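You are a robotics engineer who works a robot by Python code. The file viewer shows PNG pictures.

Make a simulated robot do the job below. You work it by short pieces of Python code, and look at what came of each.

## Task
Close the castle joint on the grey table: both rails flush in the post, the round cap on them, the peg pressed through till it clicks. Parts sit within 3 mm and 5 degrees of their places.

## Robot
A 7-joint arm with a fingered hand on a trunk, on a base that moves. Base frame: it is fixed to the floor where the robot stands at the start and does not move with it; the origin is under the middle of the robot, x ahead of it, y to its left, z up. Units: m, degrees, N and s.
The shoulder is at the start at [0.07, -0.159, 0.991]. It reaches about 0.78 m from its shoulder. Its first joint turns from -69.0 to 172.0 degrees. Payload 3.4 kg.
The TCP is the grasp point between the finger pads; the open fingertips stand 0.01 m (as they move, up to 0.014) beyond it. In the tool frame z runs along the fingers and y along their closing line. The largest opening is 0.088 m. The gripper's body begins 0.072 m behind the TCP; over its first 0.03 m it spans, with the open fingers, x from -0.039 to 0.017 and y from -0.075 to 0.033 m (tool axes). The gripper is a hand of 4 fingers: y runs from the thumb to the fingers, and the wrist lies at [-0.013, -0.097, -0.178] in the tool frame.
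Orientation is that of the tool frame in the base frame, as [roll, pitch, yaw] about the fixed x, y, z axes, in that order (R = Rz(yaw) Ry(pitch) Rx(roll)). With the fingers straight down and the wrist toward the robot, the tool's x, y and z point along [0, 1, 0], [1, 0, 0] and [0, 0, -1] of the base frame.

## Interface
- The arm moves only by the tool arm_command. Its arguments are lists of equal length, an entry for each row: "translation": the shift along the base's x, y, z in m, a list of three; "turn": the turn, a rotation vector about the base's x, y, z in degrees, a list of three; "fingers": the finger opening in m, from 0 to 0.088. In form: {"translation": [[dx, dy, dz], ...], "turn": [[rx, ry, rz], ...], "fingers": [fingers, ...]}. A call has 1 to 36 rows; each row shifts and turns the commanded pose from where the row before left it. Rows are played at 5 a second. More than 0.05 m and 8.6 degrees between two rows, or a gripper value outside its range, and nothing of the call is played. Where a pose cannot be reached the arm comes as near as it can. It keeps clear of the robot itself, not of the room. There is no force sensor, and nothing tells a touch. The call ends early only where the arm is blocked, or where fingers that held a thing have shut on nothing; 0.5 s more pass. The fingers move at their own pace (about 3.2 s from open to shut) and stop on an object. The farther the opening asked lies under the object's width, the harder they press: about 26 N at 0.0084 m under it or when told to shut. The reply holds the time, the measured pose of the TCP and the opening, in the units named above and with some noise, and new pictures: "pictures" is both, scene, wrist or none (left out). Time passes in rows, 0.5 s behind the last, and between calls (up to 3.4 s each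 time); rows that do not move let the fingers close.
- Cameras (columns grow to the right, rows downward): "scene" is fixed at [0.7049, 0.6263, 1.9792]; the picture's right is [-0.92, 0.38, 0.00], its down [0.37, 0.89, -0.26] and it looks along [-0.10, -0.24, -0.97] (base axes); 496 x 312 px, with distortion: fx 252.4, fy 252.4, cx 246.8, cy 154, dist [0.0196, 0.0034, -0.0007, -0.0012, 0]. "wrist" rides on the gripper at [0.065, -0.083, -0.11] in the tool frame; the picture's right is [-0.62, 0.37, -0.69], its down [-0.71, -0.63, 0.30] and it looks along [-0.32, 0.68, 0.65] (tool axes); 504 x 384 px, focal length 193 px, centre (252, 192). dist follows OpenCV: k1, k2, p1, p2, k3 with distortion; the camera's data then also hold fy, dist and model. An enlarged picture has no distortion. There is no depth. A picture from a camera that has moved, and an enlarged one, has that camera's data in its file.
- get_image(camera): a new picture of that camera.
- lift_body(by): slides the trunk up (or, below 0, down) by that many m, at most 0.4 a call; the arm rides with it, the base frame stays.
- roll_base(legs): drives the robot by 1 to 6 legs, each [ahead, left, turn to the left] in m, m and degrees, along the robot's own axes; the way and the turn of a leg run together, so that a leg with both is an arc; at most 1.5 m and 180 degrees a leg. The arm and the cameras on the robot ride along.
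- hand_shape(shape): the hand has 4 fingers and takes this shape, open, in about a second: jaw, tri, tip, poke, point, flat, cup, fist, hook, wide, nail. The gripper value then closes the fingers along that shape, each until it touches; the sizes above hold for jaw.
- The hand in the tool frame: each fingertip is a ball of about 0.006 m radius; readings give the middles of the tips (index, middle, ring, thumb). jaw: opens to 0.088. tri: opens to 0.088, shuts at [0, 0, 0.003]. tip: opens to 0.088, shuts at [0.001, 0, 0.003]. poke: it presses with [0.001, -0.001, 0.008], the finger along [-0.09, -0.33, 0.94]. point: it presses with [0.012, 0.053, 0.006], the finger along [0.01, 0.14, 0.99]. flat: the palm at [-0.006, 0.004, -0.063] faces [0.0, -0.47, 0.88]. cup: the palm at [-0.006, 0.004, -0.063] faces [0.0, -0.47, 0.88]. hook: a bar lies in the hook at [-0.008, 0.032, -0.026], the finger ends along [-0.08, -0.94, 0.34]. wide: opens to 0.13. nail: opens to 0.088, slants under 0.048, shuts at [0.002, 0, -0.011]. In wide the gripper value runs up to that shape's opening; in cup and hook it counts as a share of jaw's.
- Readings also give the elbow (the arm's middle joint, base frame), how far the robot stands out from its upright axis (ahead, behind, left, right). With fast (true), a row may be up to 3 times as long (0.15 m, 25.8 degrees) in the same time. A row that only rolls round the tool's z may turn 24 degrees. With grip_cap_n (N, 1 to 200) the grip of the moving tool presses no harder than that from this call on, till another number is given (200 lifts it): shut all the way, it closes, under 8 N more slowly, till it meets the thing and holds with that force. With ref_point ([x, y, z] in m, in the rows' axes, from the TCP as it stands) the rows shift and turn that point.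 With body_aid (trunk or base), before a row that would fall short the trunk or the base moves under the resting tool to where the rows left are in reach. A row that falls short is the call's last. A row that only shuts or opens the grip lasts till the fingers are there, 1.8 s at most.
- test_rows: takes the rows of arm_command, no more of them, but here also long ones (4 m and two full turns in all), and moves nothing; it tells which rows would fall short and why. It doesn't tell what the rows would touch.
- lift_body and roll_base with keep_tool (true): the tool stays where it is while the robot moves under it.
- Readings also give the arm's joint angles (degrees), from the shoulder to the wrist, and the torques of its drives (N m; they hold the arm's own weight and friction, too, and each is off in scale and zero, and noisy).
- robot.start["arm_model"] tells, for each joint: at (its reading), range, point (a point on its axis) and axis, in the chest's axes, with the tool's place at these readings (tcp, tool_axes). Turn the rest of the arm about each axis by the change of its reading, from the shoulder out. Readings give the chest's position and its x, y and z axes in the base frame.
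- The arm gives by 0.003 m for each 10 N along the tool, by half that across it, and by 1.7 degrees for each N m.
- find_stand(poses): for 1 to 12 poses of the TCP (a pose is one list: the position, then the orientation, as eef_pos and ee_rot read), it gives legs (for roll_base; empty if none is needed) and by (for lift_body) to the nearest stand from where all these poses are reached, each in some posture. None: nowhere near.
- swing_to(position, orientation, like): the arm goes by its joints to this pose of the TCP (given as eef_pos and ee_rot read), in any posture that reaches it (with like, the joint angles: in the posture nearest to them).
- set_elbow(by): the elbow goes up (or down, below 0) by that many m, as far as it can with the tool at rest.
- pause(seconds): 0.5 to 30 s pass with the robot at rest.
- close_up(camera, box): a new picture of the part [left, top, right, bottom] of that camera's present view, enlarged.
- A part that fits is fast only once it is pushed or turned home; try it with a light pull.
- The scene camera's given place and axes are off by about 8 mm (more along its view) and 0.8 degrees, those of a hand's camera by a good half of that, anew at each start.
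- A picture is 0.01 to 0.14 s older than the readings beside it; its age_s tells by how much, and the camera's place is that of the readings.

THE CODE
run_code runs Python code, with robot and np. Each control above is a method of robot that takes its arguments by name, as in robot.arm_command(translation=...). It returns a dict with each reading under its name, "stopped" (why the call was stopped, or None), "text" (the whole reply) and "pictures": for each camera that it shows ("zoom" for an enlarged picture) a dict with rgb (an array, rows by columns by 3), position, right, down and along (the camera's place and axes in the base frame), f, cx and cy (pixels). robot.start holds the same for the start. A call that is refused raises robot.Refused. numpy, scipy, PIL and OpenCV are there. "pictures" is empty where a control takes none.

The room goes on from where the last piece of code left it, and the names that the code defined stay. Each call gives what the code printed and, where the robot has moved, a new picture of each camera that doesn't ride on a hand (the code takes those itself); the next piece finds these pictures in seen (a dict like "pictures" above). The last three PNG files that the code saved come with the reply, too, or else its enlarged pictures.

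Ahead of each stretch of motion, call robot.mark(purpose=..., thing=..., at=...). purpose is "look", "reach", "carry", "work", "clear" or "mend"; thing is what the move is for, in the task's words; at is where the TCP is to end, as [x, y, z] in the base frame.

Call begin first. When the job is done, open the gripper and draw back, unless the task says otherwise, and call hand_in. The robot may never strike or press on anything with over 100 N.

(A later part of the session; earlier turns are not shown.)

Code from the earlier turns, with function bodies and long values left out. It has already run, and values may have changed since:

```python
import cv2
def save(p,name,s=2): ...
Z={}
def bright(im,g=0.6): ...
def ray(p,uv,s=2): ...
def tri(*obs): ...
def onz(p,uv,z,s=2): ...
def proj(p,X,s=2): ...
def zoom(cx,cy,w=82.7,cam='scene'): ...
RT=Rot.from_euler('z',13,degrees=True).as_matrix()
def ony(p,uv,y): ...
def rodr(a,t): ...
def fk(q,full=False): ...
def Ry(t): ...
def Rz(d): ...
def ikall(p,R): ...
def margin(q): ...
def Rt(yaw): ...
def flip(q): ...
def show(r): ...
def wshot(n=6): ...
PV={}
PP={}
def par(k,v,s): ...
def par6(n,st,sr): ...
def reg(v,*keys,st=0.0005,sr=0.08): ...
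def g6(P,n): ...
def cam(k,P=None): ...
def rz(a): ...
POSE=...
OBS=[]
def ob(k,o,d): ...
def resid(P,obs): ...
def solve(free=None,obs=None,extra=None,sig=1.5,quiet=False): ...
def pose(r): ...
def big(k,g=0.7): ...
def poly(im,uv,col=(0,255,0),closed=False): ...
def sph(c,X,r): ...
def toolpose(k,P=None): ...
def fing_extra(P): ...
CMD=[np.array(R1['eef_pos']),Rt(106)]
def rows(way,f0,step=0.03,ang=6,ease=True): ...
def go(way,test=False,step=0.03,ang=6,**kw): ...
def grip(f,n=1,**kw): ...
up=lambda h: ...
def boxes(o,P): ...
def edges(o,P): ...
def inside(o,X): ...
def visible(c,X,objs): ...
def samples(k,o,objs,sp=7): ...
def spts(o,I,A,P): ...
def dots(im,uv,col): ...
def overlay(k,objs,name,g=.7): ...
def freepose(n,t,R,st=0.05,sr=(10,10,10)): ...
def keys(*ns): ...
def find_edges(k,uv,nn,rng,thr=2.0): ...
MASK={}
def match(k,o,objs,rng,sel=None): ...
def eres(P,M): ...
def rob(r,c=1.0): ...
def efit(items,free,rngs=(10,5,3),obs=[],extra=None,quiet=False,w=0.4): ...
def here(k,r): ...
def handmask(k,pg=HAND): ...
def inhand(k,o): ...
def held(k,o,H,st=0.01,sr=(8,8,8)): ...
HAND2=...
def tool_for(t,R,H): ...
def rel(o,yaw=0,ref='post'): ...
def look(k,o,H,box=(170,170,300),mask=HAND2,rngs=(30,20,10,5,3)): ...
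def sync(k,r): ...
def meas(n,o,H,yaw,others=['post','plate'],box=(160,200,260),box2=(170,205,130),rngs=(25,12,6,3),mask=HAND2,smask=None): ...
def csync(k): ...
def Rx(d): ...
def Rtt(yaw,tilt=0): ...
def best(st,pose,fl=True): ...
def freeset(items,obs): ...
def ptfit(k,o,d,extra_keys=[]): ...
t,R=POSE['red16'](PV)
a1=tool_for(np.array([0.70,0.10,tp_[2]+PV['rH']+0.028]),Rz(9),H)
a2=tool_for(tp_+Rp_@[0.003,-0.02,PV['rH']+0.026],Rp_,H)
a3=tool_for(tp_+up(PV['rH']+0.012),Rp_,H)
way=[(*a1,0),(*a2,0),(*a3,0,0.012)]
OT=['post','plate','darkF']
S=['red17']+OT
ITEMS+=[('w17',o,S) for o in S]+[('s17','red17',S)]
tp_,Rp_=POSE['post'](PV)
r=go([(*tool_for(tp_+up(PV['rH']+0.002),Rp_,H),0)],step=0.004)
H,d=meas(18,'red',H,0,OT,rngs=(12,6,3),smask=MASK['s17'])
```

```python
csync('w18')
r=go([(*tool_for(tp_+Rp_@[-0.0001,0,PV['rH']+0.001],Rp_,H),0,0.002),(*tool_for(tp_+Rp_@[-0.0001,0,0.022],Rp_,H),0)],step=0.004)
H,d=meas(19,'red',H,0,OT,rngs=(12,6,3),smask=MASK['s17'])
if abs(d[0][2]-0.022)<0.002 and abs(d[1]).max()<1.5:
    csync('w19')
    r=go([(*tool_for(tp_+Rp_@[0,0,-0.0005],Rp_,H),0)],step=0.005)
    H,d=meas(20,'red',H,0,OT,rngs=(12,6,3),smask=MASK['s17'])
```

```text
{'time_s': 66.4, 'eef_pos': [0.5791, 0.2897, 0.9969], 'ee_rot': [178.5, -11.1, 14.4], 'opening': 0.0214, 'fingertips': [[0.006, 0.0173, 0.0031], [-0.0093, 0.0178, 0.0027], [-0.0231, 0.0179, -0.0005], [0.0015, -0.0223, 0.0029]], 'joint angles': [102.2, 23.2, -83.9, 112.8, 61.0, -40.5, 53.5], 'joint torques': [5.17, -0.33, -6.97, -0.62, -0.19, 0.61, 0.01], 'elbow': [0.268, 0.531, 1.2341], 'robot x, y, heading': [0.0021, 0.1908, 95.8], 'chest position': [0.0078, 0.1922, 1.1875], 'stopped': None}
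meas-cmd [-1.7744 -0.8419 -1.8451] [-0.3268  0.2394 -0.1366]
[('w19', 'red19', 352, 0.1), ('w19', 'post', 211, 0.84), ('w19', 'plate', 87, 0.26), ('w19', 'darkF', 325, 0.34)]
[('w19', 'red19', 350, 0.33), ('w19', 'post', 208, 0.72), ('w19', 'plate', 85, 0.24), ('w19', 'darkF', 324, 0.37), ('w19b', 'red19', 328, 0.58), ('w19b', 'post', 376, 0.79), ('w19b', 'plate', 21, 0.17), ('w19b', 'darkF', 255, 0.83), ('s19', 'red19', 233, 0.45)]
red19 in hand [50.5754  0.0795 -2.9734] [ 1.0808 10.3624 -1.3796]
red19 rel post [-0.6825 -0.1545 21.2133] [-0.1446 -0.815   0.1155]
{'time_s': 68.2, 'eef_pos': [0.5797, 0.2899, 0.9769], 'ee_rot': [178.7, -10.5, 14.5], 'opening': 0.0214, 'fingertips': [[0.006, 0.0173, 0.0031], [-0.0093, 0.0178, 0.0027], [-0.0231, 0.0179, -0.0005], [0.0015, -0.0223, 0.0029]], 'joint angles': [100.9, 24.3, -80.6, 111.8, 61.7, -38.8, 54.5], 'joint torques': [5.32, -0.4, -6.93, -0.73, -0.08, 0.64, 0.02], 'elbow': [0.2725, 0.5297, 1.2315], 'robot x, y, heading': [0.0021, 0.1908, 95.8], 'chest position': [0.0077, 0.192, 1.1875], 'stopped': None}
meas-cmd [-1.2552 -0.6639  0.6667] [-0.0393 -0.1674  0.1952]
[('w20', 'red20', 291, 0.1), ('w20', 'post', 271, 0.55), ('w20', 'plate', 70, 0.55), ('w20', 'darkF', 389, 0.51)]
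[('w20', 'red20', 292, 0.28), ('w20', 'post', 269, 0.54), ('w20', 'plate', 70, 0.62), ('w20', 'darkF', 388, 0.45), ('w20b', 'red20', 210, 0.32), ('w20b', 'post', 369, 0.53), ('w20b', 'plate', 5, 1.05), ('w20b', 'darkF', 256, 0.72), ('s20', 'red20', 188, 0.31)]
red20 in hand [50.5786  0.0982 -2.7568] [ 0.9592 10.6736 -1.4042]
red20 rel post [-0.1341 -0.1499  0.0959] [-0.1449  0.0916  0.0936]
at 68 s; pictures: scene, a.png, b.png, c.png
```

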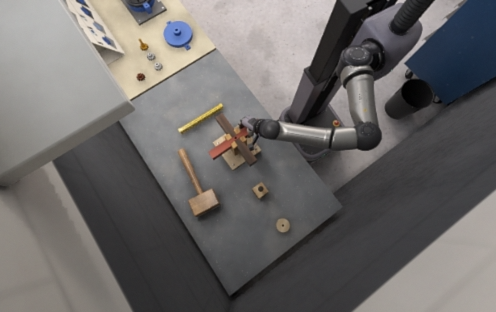

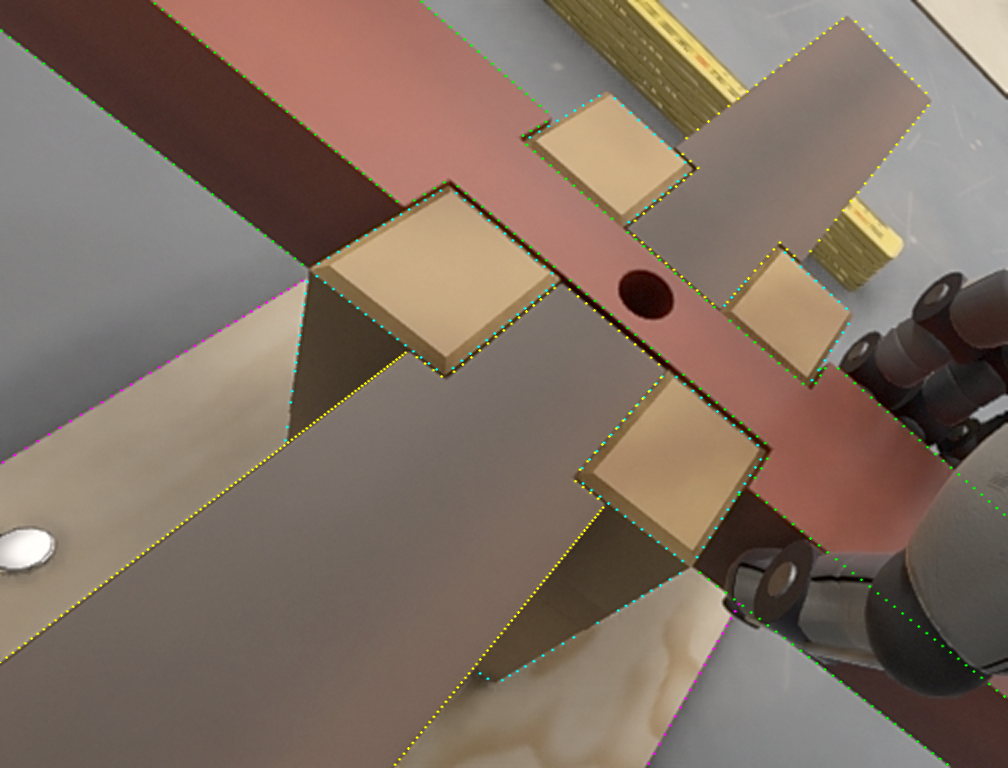

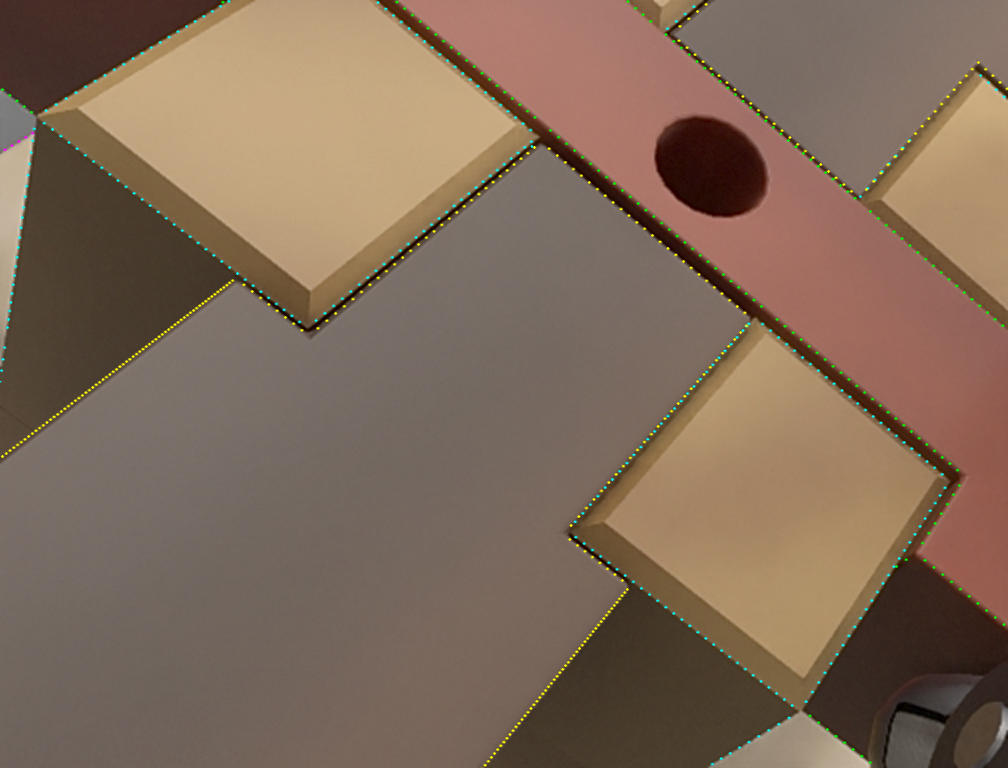

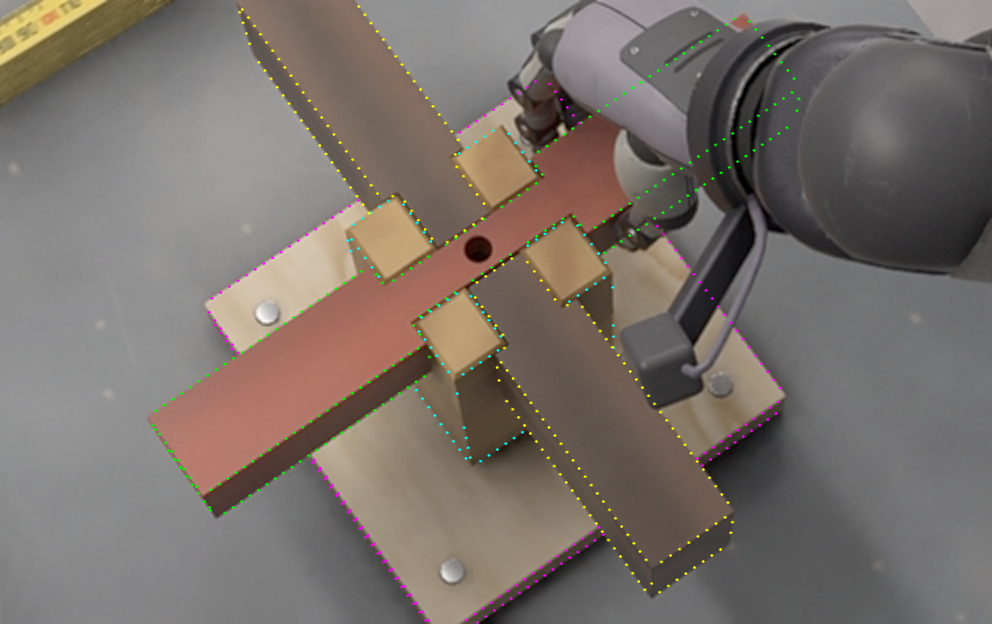

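```python
Z['s20c']=zoom(272,208);reg('scene','s20c');save(Z['s20c'],'c.png')
CAP=onz(cam('peg'),(638,502),0.864);print(CAP,RT.T@CAP,proj(cam('s20c'),CAP))
csync('w20')
robot.mark(purpose='clear',thing='red rail',at=(CMD[0]+up(0.05)).tolist())
grip(0.056)
p0=CMD[0].copy()
way=[(p0+Rp_@[-0.004,0,0.04],CMD[1],0.056,0.015),(p0+[-0.005,0.04,0.065],Rtt(30,7),0.06),(np.array([0.578,0.60,1.02]),Rt(115),0.085),(CAP+[0,-0.015,0.10],Rt(130),0.088),(CAP+up(0.055),Rt(130),0.088)]
a,_,_=rows(way+[(CAP,Rt(130),0.08)],0.056,0.035,7.5);tx=robot.test_rows(**a)['text'];print(len(a['turn']),tx)
if tx.startswith('every row'):
    robot.mark(purpose='reach',thing='round cap',at=CAP.tolist())
    r=go(way,step=0.035,ang=7.5)
    r=robot.hand_shape(shape='tri');show(r)
    Z['w21']=zoom(190,220,200,'wrist');reg('w21','w21');save(bright(Z['w21']['rgb'],.8),'a.png')
    Z['s21']=zoom(237,143);reg('scene','s21');freepose('redF',tp_,Rp_,0.002,(1,1,1));S=['redF']+OT
    efit([('s21',o,S) for o in ('redF','darkF')],[f'{o}.{k}' for o in ('redF','darkF') for k in ('t0','t1','r2')],rngs=(4,2.5),quiet=True);rel('redF');rel('darkF',90);overlay('s21',S,'b.png');
```

```text
[0.5806 0.6994 0.864 ] [0.7231 0.5508 0.864 ] [626.0714 518.6087]
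{'time_s': 69.5, 'eef_pos': [0.5797, 0.29, 0.977], 'ee_rot': [178.7, -10.5, 14.5], 'opening': 0.0575, 'fingertips': [[0.0058, 0.0339, 0.0047], [-0.0092, 0.0342, 0.0037], [-0.0222, 0.0334, 0.0004], [0.0009, -0.0347, 0.0027]], 'joint angles': [100.9, 24.4, -80.6, 111.7, 61.6, -38.9, 54.6], 'joint torques': [5.69, -0.97, -6.63, -0.63, -0.15, 0.37, -0.06], 'elbow': [0.2725, 0.5297, 1.2315], 'robot x, y, heading': [0.0021, 0.1908, 95.8], 'chest position': [0.0074, 0.192, 1.1875], 'stopped': None}
25 every row is in reach
fingertips at the last pose, as now bent (base frame): [[0.602, 0.725, 0.86], [0.611, 0.714, 0.86], [0.62, 0.703, 0.864], [0.553, 0.676, 0.861]]
{'time_s': 74.7, 'eef_pos': [0.5803, 0.701, 0.9177], 'ee_rot': [-179.9, 0.1, 129.8], 'opening': 0.0853, 'fingertips': [[0.0054, 0.0488, 0.0017], [-0.0096, 0.049, 0.0035], [-0.0233, 0.0506, 0.0004], [0.0003, -0.0507, 0.0007]], 'joint angles': [117.7, 35.7, -38.7, 67.5, 51.1, -14.0, -31.7], 'joint torques': [9.04, -4.57, -2.37, -4.2, 0.09, 0.32, -0.02], 'elbow': [0.3143, 0.4962, 1.2677], 'robot x, y, heading': [0.0021, 0.1908, 95.8], 'chest position': [0.0076, 0.1924, 1.187], 'stopped': None}
meas-cmd [-0.3302  1.6475 -1.3   ] [-0.1409  0.0126 -0.2001]
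{'time_s': 75.6, 'eef_pos': [0.58, 0.7014, 0.9177], 'ee_rot': [-179.9, 0.1, 129.8], 'opening': 0.0854, 'fingertips': [[0.0067, 0.049, 0.002], [-0.0075, 0.0508, 0.0034], [-0.0209, -0.0058, -0.0417], [0.0003, -0.0507, 0.0007]], 'joint angles': [117.6, 35.6, -38.6, 67.5, 51.1, -14.0, -31.7], 'joint torques': [9.69, -4.39, -2.69, -3.94, 0.04, 0.32, -0.07], 'elbow': [0.3143, 0.4962, 1.2677], 'robot x, y, heading': [0.0021, 0.1908, 95.8], 'chest position': [0.0075, 0.1925, 1.187], 'stopped': None}
[('s21', 'redF', 294, 0.15), ('s21', 'darkF', 252, 0.2)]
redF rel post [-0.2803 -0.237   0.    ] [0.     0.     0.0525]
darkF rel post [-0.3636  0.4844 -0.0505] [ 0.0088 -0.1307 -0.0499]
at 76 s; pictures: scene, c.png, a.png, b.png
```

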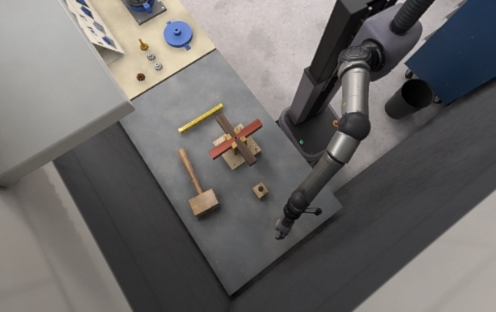

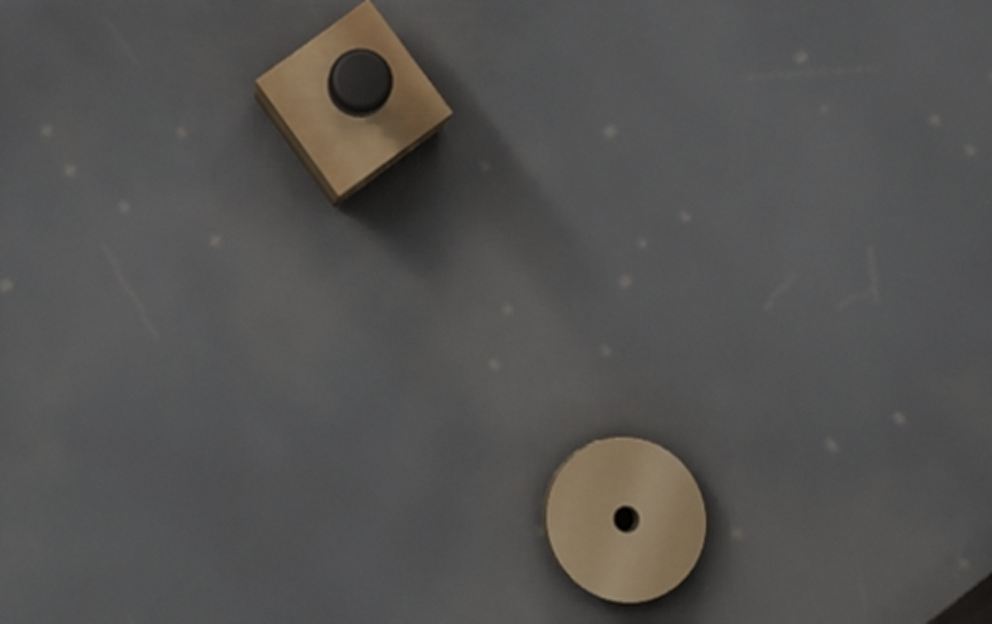

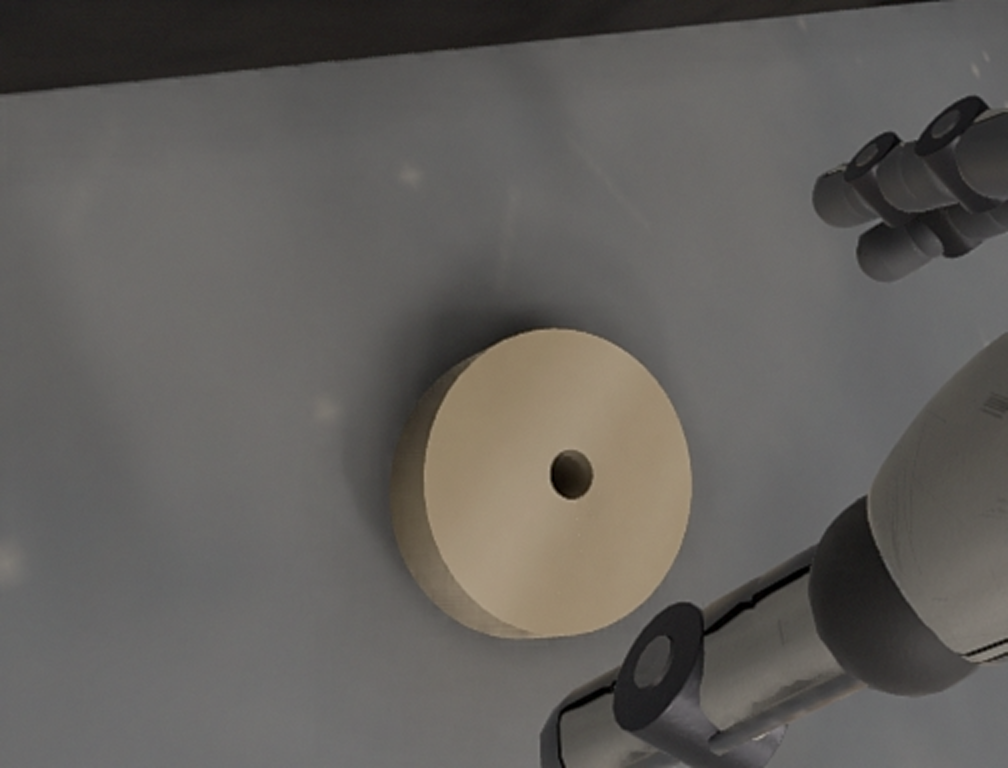

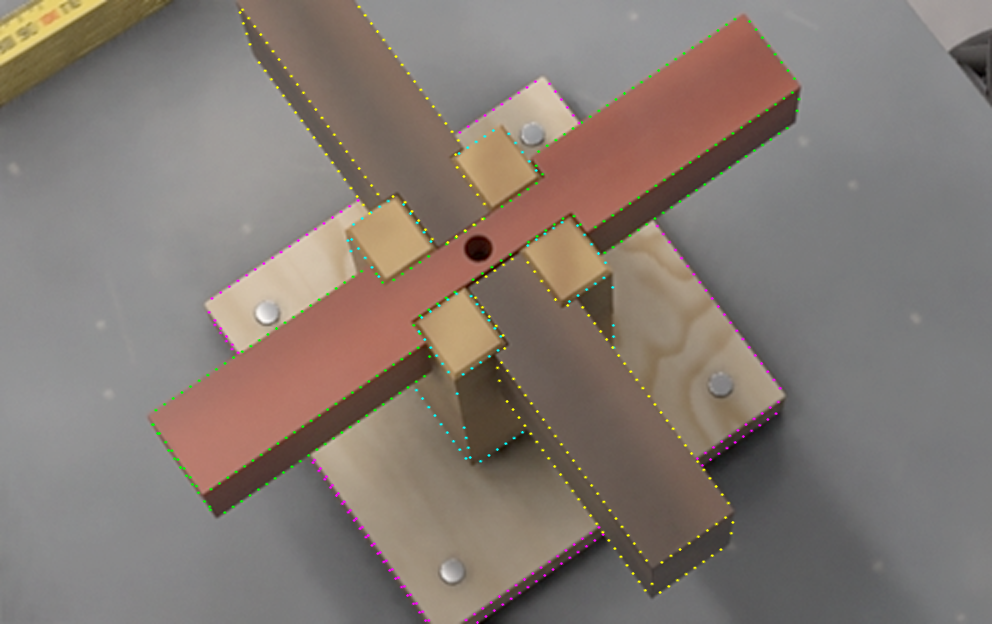

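```python
for k,v in dict(cx=CAP[0],cy=CAP[1],cR=0.0295,cH=0.016,ch=0.0046,gR=0.011,gH=0.012,gs=0.004,gz=0.95).items(): par(k,v,0.01)
par('gL',0.09,1e-4)
POSE['cap']=lambda P:(np.array([P['cx'],P['cy'],P['zt']+P['cH']]),np.eye(3))
isc=lambda o:o.startswith(('cap','peg'))
def cyls(o,P): return [(P['cR'],-P['cH'],0)] if o.startswith('cap') else [(P['gR'],-P['gH'],0),(P['gs'],-P['gL'],-P['gH'])]
_vis,_sam,_sp=visible,samples,spts
def visible(c,X,objs):
    v=_vis(c,X,[o for o in objs if not isc(o)])
    for o in filter(isc,objs):
        t,R=POSE[o](PV);O=(c['position']-t)@R;D=(X-t)@R-O
        for rad,z0,z1 in cyls(o,PV):
            rad-=0.0001;a=(D[:,:2]**2).sum(1);b=D[:,:2]@O[:2];dd=b*b-a*(O[:2]@O[:2]-rad**2);sq=np.sqrt(np.maximum(dd,0))
            ta,tb=(z0-O[2])/D[:,2],(z1-O[2])/D[:,2];lo=np.maximum((-b-sq)/a,np.minimum(ta,tb));hi=np.minimum((-b+sq)/a,np.maximum(ta,tb))
            v&=~((dd>0)&(lo<hi)&(lo<1-0.0003/np.linalg.norm(D,axis=1)))
    return v
def spts(o,I,A,P):
    if not isc(o): return _sp(o,I,A,P)
    t,R=POSE[o](P)
    if o.startswith('cap'):
        C=np.array([(P['cR'],0),(P['cR'],-P['cH']),(P['ch'],0)])[I];th=A;z=C[:,1];rad=C[:,0]
    else:
        th=A.real;C=np.array(cyls(o,P))[I];rad=C[:,0];z=C[:,1]+A.imag*(C[:,2]-C[:,1])
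    return np.stack([rad*np.cos(th),rad*np.sin(th),z],1)@R.T+t
def samples(k,o,objs,sp=7):
    if not isc(o): return _sam(k,o,objs,sp)
    c=cam(k);t,R=POSE[o](PV)
    if o.startswith('cap'):
        I=np.repeat([0,1,2],[120,120,40]);A=np.concatenate([np.linspace(0,2*np.pi,n,endpoint=False) for n in (120,120,40)])
    else:
        O=(c['position']-t)@R;I=[];A=[]
        for i,((rad,_,_),a) in enumerate(zip(cyls(o,PV),(np.linspace(.2,.8,8),np.linspace(.05,.98,70)))):
            for s in (-1,1): I+=[i]*len(a);A+=list(np.arctan2(O[1],O[0])+s*np.arccos(rad/np.hypot(*O[:2]))+1j*a)
        I=np.array(I);A=np.array(A)
    ok=visible(c,spts(o,I,A,PV),objs);return I[ok],A[ok]
def match(k,o,objs,rng,sel=None):
    I,A=samples(k,o,objs)
    c=cam(k);uv=proj(c,spts(o,I,A,PV));d=proj(c,spts(o,I,A+(1e-3j if o.startswith('peg') else 1e-3),PV))-uv;d/=np.linalg.norm(d,axis=1)[:,None];nn=np.stack([-d[:,1],d[:,0]],1)
    q,ok=find_edges(k,uv,nn,rng)
    for pg in MASK.get(k,[]): ok&=np.array([cv2.pointPolygonTest(np.array(pg,np.float32),(float(u[0]),float(u[1])),False)<0 for u in uv],bool)
    return (k,o,I[ok],A[ok],q[ok],nn[ok])
print(tri((cam('w21'),(571,474)),(cam('s20c'),(626,519))))
ob('w21','cap',{'0,0,0':(571.5,474)});ob('s20c','cap',{'0,0,0':(626.5,519.5)});O=[OBS.pop(),OBS.pop()];solve(['cx','cy','cH']+keys('w21'),O)
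efit([('w21','cap',['cap']),('s20c','cap',['cap'])],['cx','cy','cR','cH','ch']+keys('w21'),rngs=(12,6,3,2.5))
overlay('w21',['cap'],'a.png');overlay('s20c',['cap','hold'],'b.png');print(toolpose('w21')[0])
```

```text
(array([0.5802, 0.6999, 0.8598]), [0.0002, 0.0002])
cx 580.16±0.46; cy 699.99±0.40; cH 10.12±1.23; w21.t0 0.03±0.50; w21.t1 0.03±0.40; w21.t2 0.00±0.50; w21.r0 -0.00±0.08; w21.r1 0.00±0.08; w21.r2 -0.00±0.08
cx 580.48±0.11; cy 699.72±0.10; cR 28.00±0.07; cH 13.20±0.36; ch 4.43±0.08; w21.t0 1.42±0.33; w21.t1 -0.16±0.27; w21.t2 0.18±0.38; w21.r0 0.02±0.07; w21.r1 0.14±0.07; w21.r2 -0.03±0.08
[('w21', 'cap', 202, 0.33), ('s20c', 'cap', 189, 0.35)]
[0.5814 0.6995 0.9178]
at 76 s; pictures: a.png, b.png
```

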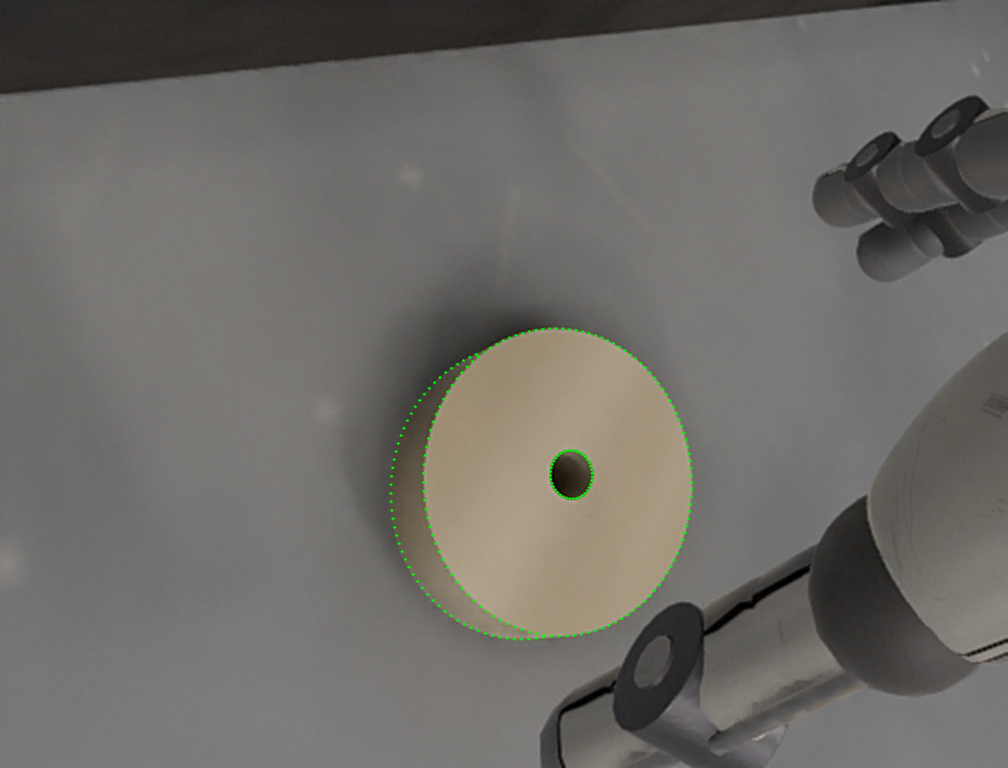

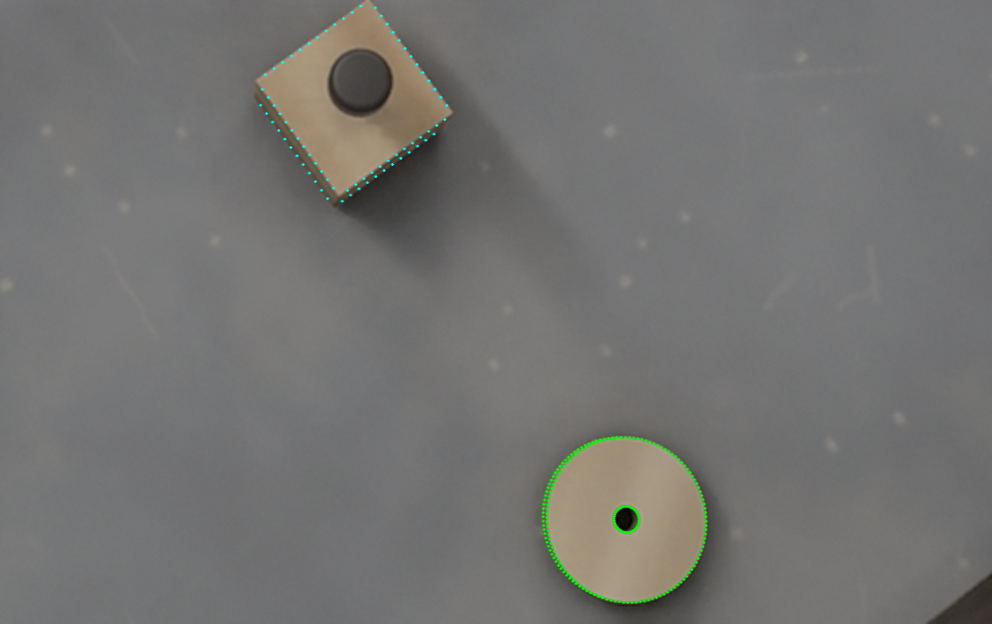

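```python
t,_=POSE['cap'](PV);G=np.array([t[0],t[1],PV['zt']+0.0115]);RG=Rt(130)
sync('w21',r)
r=go([(G+up(0.015),RG,0.076),(G,RG,0.072,0.006)],step=0.014)
r=grip(0.0,2,grip_cap_n=9)
Z['w22']=zoom(215,215,130,'wrist');reg('w22','w22');H=inhand('w22','cap');overlay('w22',['cap'],'a.png');
```

```text
{'time_s': 77.8, 'eef_pos': [0.5793, 0.7001, 0.8631], 'ee_rot': [-179.9, 0.2, 130.0], 'opening': 0.0716, 'fingertips': [[0.0078, 0.0421, 0.0038], [-0.0083, 0.0419, 0.0025], [-0.0216, -0.0058, -0.0465], [-0.0001, -0.0416, 0.0018]], 'joint angles': [108.9, 40.5, -29.4, 62.2, 51.1, -9.4, -33.4], 'joint torques': [9.33, -2.72, -2.02, -3.62, 0.06, 0.41, -0.08], 'elbow': [0.3287, 0.4975, 1.2308], 'robot x, y, heading': [0.0021, 0.1908, 95.8], 'chest position': [0.0076, 0.1925, 1.187], 'stopped': None}
meas-cmd [-1.185   0.3798  1.5334] [-0.2175 -0.052  -0.0002]
{'time_s': 79.9, 'eef_pos': [0.5789, 0.7004, 0.8632], 'ee_rot': [180.0, 0.1, 129.8], 'opening': 0.049, 'fingertips': [[0.0077, 0.0304, 0.0038], [-0.0083, 0.0301, 0.0027], [-0.0213, -0.0058, -0.0522], [0.0002, -0.0319, 0.0031]], 'joint angles': [108.9, 40.4, -29.4, 62.3, 51.1, -9.3, -33.4], 'joint torques': [9.44, -2.22, -2.21, -3.7, 0.02, 0.29, -0.07], 'elbow': [0.3255, 0.4948, 1.2302], 'robot x, y, heading': [0.0021, 0.1908, 95.8], 'chest position': [0.0075, 0.1925, 1.187], 'stopped': None}
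cap in hand [-0.59    0.8059 -2.0689] [   0.0121   -0.1755 -130.0286]
at 80 s; pictures: scene, a.png
```

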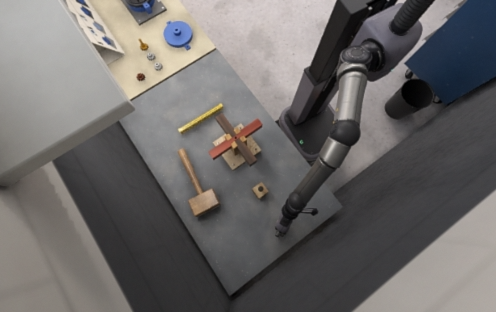

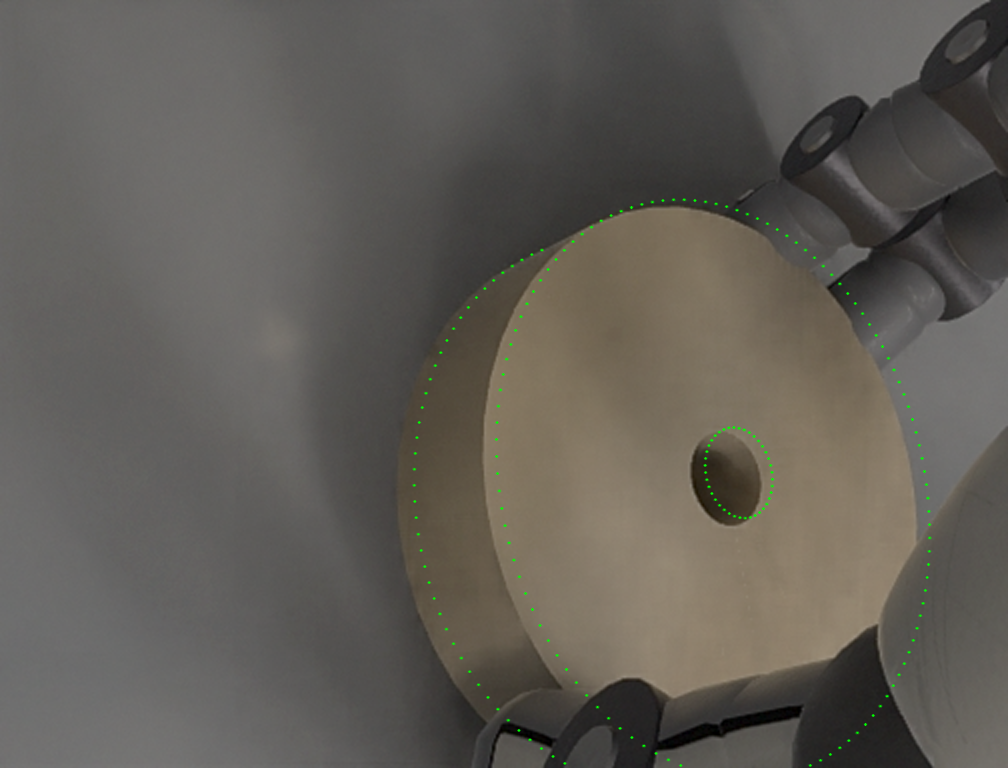

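```python
HAND3=[(640,305),(1008,400),(1008,768),(760,700),(670,520),(560,580),(470,585),(410,560),(420,515),(450,503),(512,497),(530,465),(560,430)]
held('w22','cap22',H,0.004,(1,1,0.01));handmask('w22',HAND3)
efit([('w22','cap22',['cap22'])],keys('cap22')+['cH'],rngs=(20,10,5,3));H=inhand('w22','cap22');H=(H[0],Rt(0))
sync('w22',r)
robot.mark(purpose='carry',thing='round cap',at=(tp_+up(0.012)).tolist())
p0=CMD[0].copy();pa_,Ra_=tool_for(tp_+up(PV['cH']+0.014),Rz(95),H)
way=[(p0+up(0.04),RG,0,0.015),(p0+[0,-0.025,0.12],Rt(127),0),(np.array([0.59,0.57,1.035]),Rt(118),0),(pa_+[-0.003,0.025,0.018],Ra_,0),(pa_,Ra_,0,0.014)]
a,_,_=rows(way,0,0.03,7);tx=robot.test_rows(**a)['text'];print(len(a['turn']),tx)
if tx.startswith('every row'):
    r=go(way,ang=7)
    OT=['post','plate','darkF','redF']
    Z['w23']=zoom(170,200,280,'wrist');Z['w23b']=zoom(205,220,130,'wrist');reg('w23','w23','w23b');handmask('w23',HAND3);handmask('w23b',HAND3)
    held('w23','cap23',H,0.004,(3,3,0.01));S=['cap23','post','darkF','redF']
    overlay('w23',S,'a.png');overlay('w23b',S,'b.png');Z['s23']=zoom(237,143);reg('scene','s23');overlay('s23',S,'c.png')
```

```text
cap22.t0 -0.70±0.33; cap22.t1 -0.33±0.09; cap22.t2 -1.21±0.38; cap22.r0 -0.15±0.28; cap22.r1 0.28±0.25; cap22.r2 0.00±0.01; cH 13.89±0.21
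[('w22', 'cap22', 133, 0.36)]
cap22 in hand [-0.3896  0.0643 -0.8603] [   0.2488    0.1379 -130.0282]
22 every row is in reach
fingertips at the last pose, as now bent (base frame): [[0.658, 0.311, 1.013], [0.659, 0.296, 1.014], [0.625, 0.28, 1.069], [0.597, 0.299, 1.014]]
{'time_s': 86.1, 'eef_pos': [0.6278, 0.3018, 1.0182], 'ee_rot': [179.7, -0.1, 95.3], 'opening': 0.047, 'fingertips': [[0.0069, 0.0297, 0.0028], [-0.0083, 0.0301, 0.0027], [-0.0206, -0.0025, -0.0546], [-0.0002, -0.0321, 0.0016]], 'joint angles': [168.7, 33.1, -96.6, 110.6, 94.4, -14.9, -89.3], 'joint torques': [0.39, -9.19, -2.37, -4.0, 0.06, -0.06, -0.03], 'elbow': [0.3272, 0.3338, 1.4023], 'robot x, y, heading': [0.0021, 0.1908, 95.8], 'chest position': [0.0081, 0.1918, 1.1878], 'stopped': None}
meas-cmd [-0.7569 -1.2794  2.4233] [ 0.1265 -0.2898  0.2997]
at 86 s; pictures: scene, a.png, b.png, c.png
```

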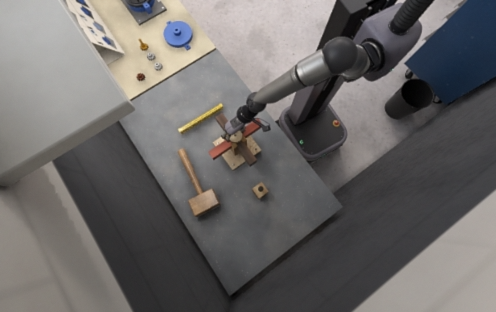

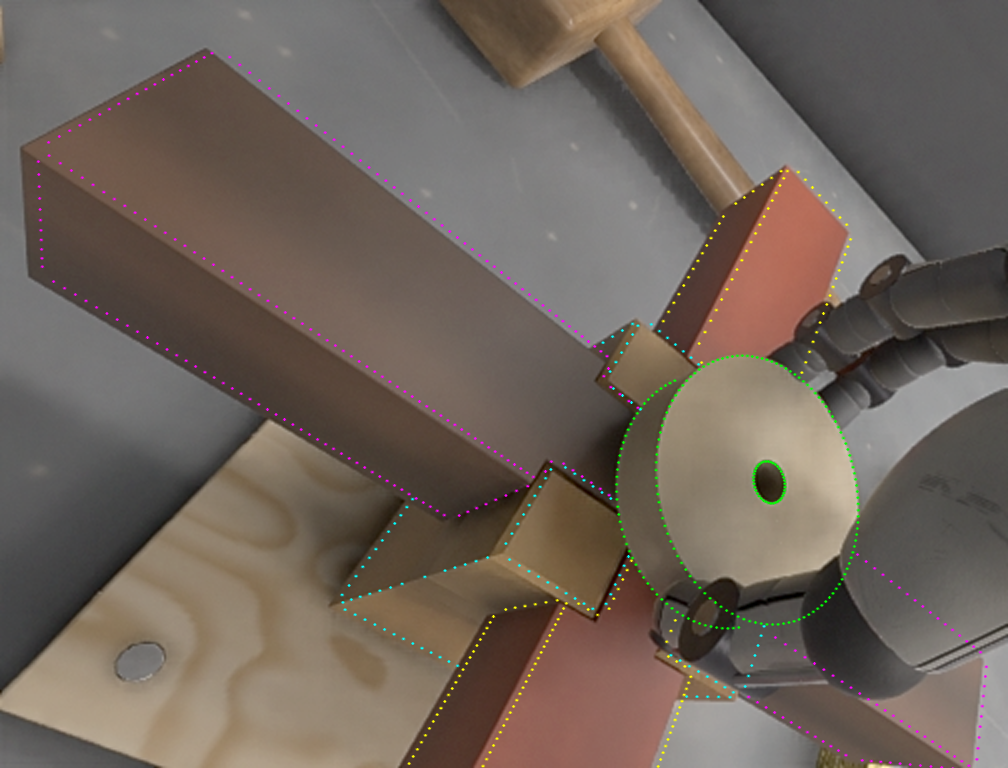

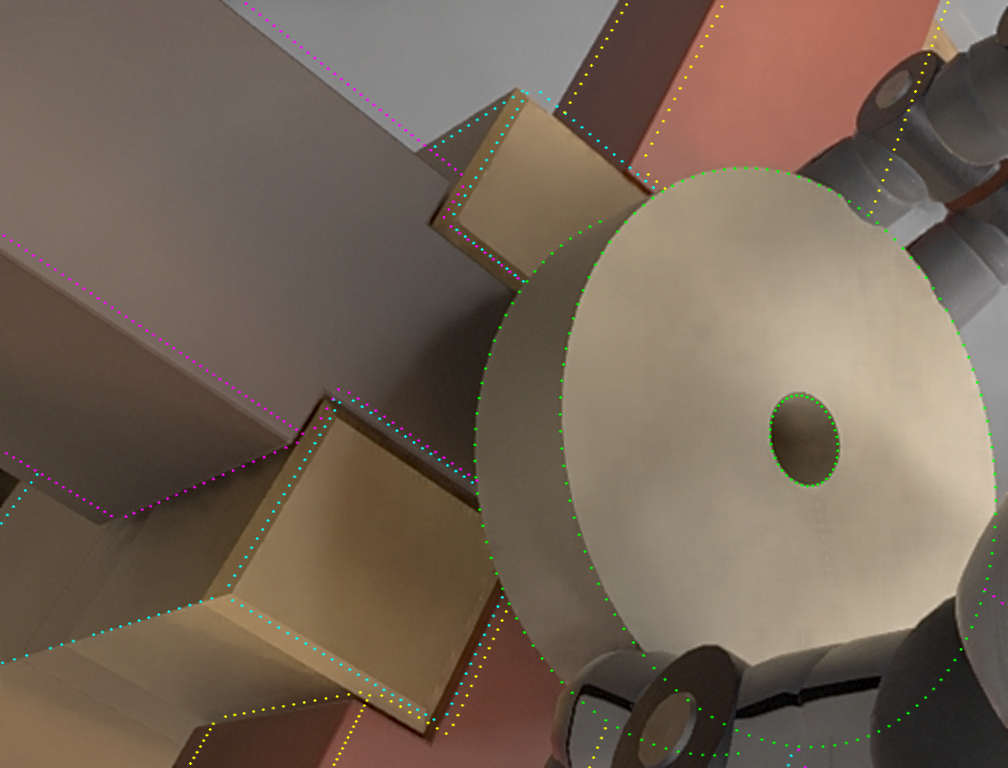

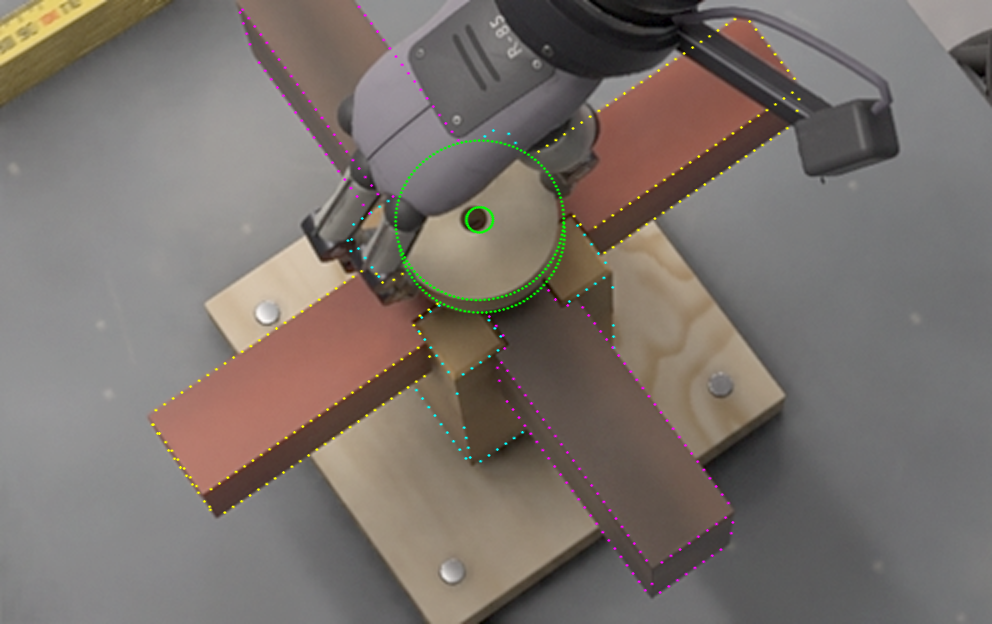

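```python
def relax(v,st=0.001,sr=0.12):
    for i in range(3): PP[f'{v}.t{i}']=(0,st);PP[f'{v}.r{i}']=(0,np.radians(sr))
FMASK=[(485,385),(515,352),(555,328),(640,305),(640,400),(530,425),(510,400)]
SM3=[[(295,215),(400,0),(992,0),(900,190),(620,110),(565,205),(515,165),(425,225),(405,265),(420,305),(370,310)]]
def capmeas(n,H,new=True):
    k=f'w{n}';o=f'cap{n}'
    if new: Z[k]=zoom(170,200,280,'wrist');Z[k+'b']=zoom(205,220,130,'wrist');reg(k,k,k+'b');Z[f's{n}']=zoom(237,143);reg('scene',f's{n}')
    relax(k);MASK[f's{n}']=SM3
    for kk in (k,k+'b'): handmask(kk,FMASK);m=MASK[kk];handmask(kk,HAND3);MASK[kk]+=m
    S=[o]+OT;held(k,o,H,0.004,(1,1,0.01))
    efit([(k,x,S) for x in OT],keys(k),rngs=(20,10,5,3),quiet=True);held(k,o,H,0.004,(1,1,0.01))
    efit([(kk,x,S) for kk in (k,k+'b') for x in S]+[(f's{n}',o,S)],keys(k,o),rngs=(6,3,2.5),quiet=True)
    h=inhand(k,o);d=rel(o,ref='post');print(g6(PV,k)[0]*1000);S=[o,'post','darkF','redF']
    overlay(k,S,'a.png');overlay(k+'b',S,'b.png');overlay(f's{n}',S,'c.png');return h,d
H,d=capmeas(23,H,False)
csync('w23');t,R=POSE['cap23'](PV);print(R[:,2])
HOLE=tp_+Rp_@[-0.0002,0,0]
r=go([(CMD[0]+HOLE+up(PV['cH']+0.002)-t,CMD[1],0)],step=0.005)
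H,d=capmeas(24,H);print(POSE['cap24'](PV)[1][:,2])
```

```text
[('w23', 'post', 108, 0.38), ('w23', 'plate', 62, 0.29), ('w23', 'darkF', 344, 0.36), ('w23', 'redF', 193, 0.32)]
[('w23', 'cap23', 143, 0.28), ('w23', 'post', 111, 0.41), ('w23', 'plate', 62, 0.39), ('w23', 'darkF', 346, 0.46), ('w23', 'redF', 191, 0.25), ('w23b', 'cap23', 138, 0.56), ('w23b', 'post', 197, 0.79), ('w23b', 'plate', 0, nan), ('w23b', 'darkF', 205, 0.47), ('w23b', 'redF', 127, 1.03), ('s23', 'cap23', 133, 0.23)]
cap23 in hand [-0.3114  0.1653 -0.9723] [ 0.3873 -0.0801 -0.0197]
cap23 rel post [-0.6828 -1.0637 29.0441] [ 0.1703 -0.0779 82.4308]
[ 1.0009 -0.0983  1.1979]
[ 0.0015 -0.0026  1.    ]
{'time_s': 87.6, 'eef_pos': [0.6284, 0.3038, 1.0036], 'ee_rot': [179.7, 0.0, 95.3], 'opening': 0.047, 'fingertips': [[0.0069, 0.0297, 0.0028], [-0.0083, 0.0301, 0.0027], [-0.0206, -0.0025, -0.0546], [-0.0002, -0.0321, 0.0016]], 'joint angles': [158.0, 36.1, -95.3, 110.4, 103.0, -22.6, -91.2], 'joint torques': [0.82, -8.86, -3.16, -3.09, 0.22, -0.12, -0.11], 'elbow': [0.3364, 0.3762, 1.3837], 'robot x, y, heading': [0.0021, 0.1908, 95.8], 'chest position': [0.008, 0.192, 1.1878], 'stopped': None}
meas-cmd [ 0.128   0.8507 -0.0642] [-0.0775  0.0099  0.0533]
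[('w24', 'post', 107, 0.39), ('w24', 'plate', 62, 0.39), ('w24', 'darkF', 344, 0.37), ('w24', 'redF', 182, 0.35)]
[('w24', 'cap24', 139, 0.26), ('w24', 'post', 111, 0.43), ('w24', 'plate', 61, 0.57), ('w24', 'darkF', 345, 0.46), ('w24', 'redF', 178, 0.32), ('w24b', 'cap24', 138, 0.44), ('w24b', 'post', 210, 0.7), ('w24b', 'plate', 0, nan), ('w24b', 'darkF', 210, 0.58), ('w24b', 'redF', 90, 1.02), ('s24', 'cap24', 131, 0.3)]
cap24 in hand [-0.3052  0.166  -0.9897] [ 0.4044 -0.052  -0.0609]
cap24 rel post [ 0.7463  0.6826 15.3875] [ 0.1273 -0.0317 82.41  ]
[1.262  0.2215 1.0772]
[ 0.0013 -0.0016  1.    ]
at 88 s; pictures: scene, a.png, b.png, c.png
```

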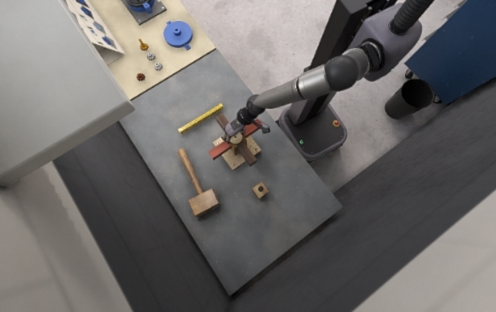

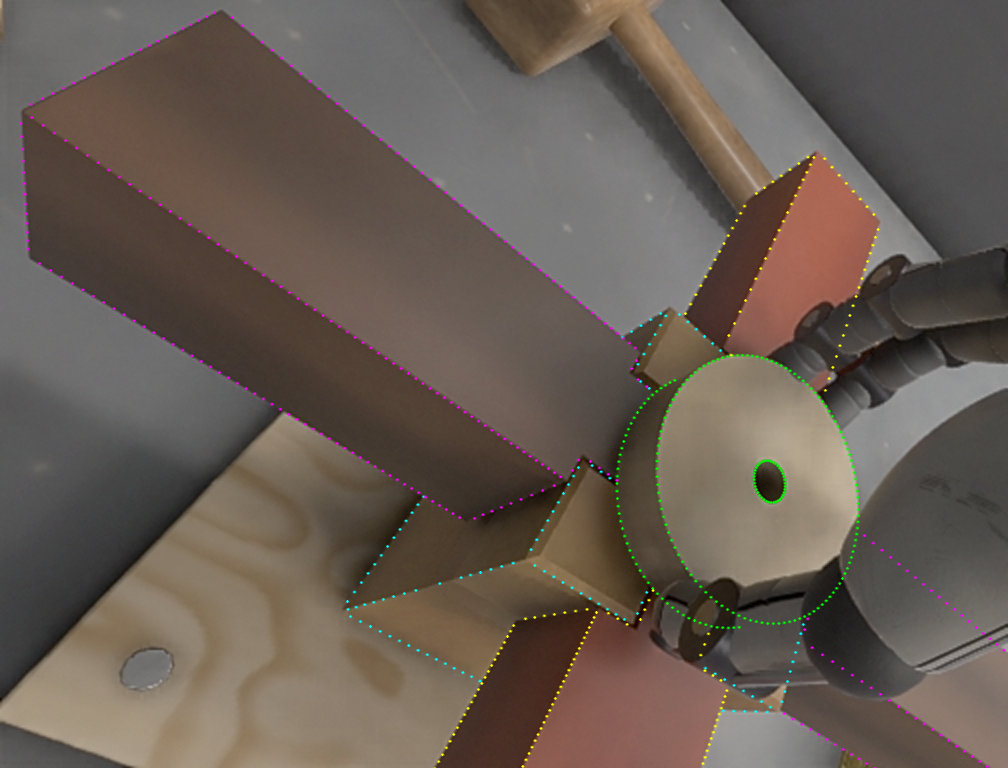

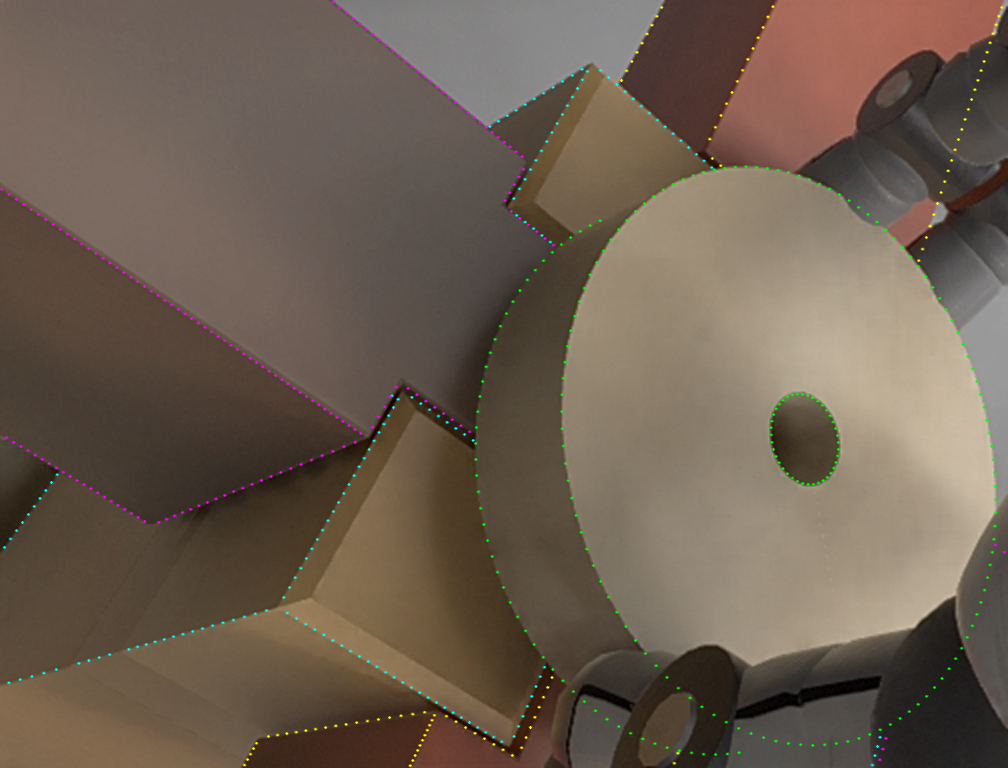

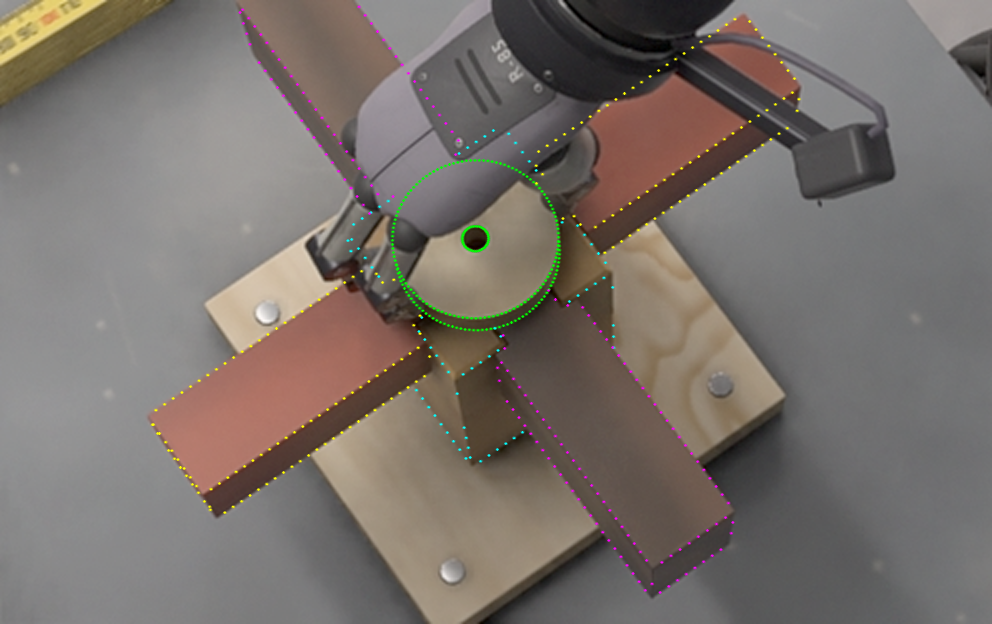

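```python
csync('w24');t,R=POSE['cap24'](PV)
r=go([(CMD[0]+HOLE+up(PV['cH']+0.0007)-t,CMD[1],0)],step=0.001)
H,d=capmeas(25,H)
```

```text
{'time_s': 88.6, 'eef_pos': [0.6281, 0.3045, 1.0021], 'ee_rot': [179.7, 0.0, 95.3], 'opening': 0.047, 'fingertips': [[0.0069, 0.0297, 0.0028], [-0.0083, 0.0301, 0.0027], [-0.0206, -0.0025, -0.0546], [-0.0002, -0.0321, 0.0016]], 'joint angles': [153.8, 36.5, -95.1, 110.7, 104.4, -26.1, -90.1], 'joint torques': [0.9, -9.47, -3.73, -3.17, 0.19, -0.07, -0.06], 'elbow': [0.3346, 0.3852, 1.3773], 'robot x, y, heading': [0.0021, 0.1908, 95.8], 'chest position': [0.008, 0.1918, 1.1881], 'stopped': None}
meas-cmd [-0.1722  1.5575 -0.2466] [-0.0496  0.0314  0.0329]
[('w25', 'post', 112, 0.41), ('w25', 'plate', 65, 0.27), ('w25', 'darkF', 343, 0.33), ('w25', 'redF', 188, 0.39)]
[('w25', 'cap25', 139, 0.24), ('w25', 'post', 114, 0.47), ('w25', 'plate', 65, 0.45), ('w25', 'darkF', 343, 0.44), ('w25', 'redF', 187, 0.31), ('w25b', 'cap25', 133, 0.45), ('w25b', 'post', 213, 0.68), ('w25b', 'plate', 0, nan), ('w25b', 'darkF', 204, 0.5), ('w25b', 'redF', 102, 1.07), ('s25', 'cap25', 129, 0.32)]
cap25 in hand [-0.2965  0.1527 -1.0158] [ 0.4089 -0.0845 -0.0998]
cap25 rel post [-0.7983 -0.3529 14.7086] [ 0.1972 -0.0587 82.3922]
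[ 0.7908 -0.4726  0.4906]
at 89 s; pictures: scene, a.png, b.png, c.png
```

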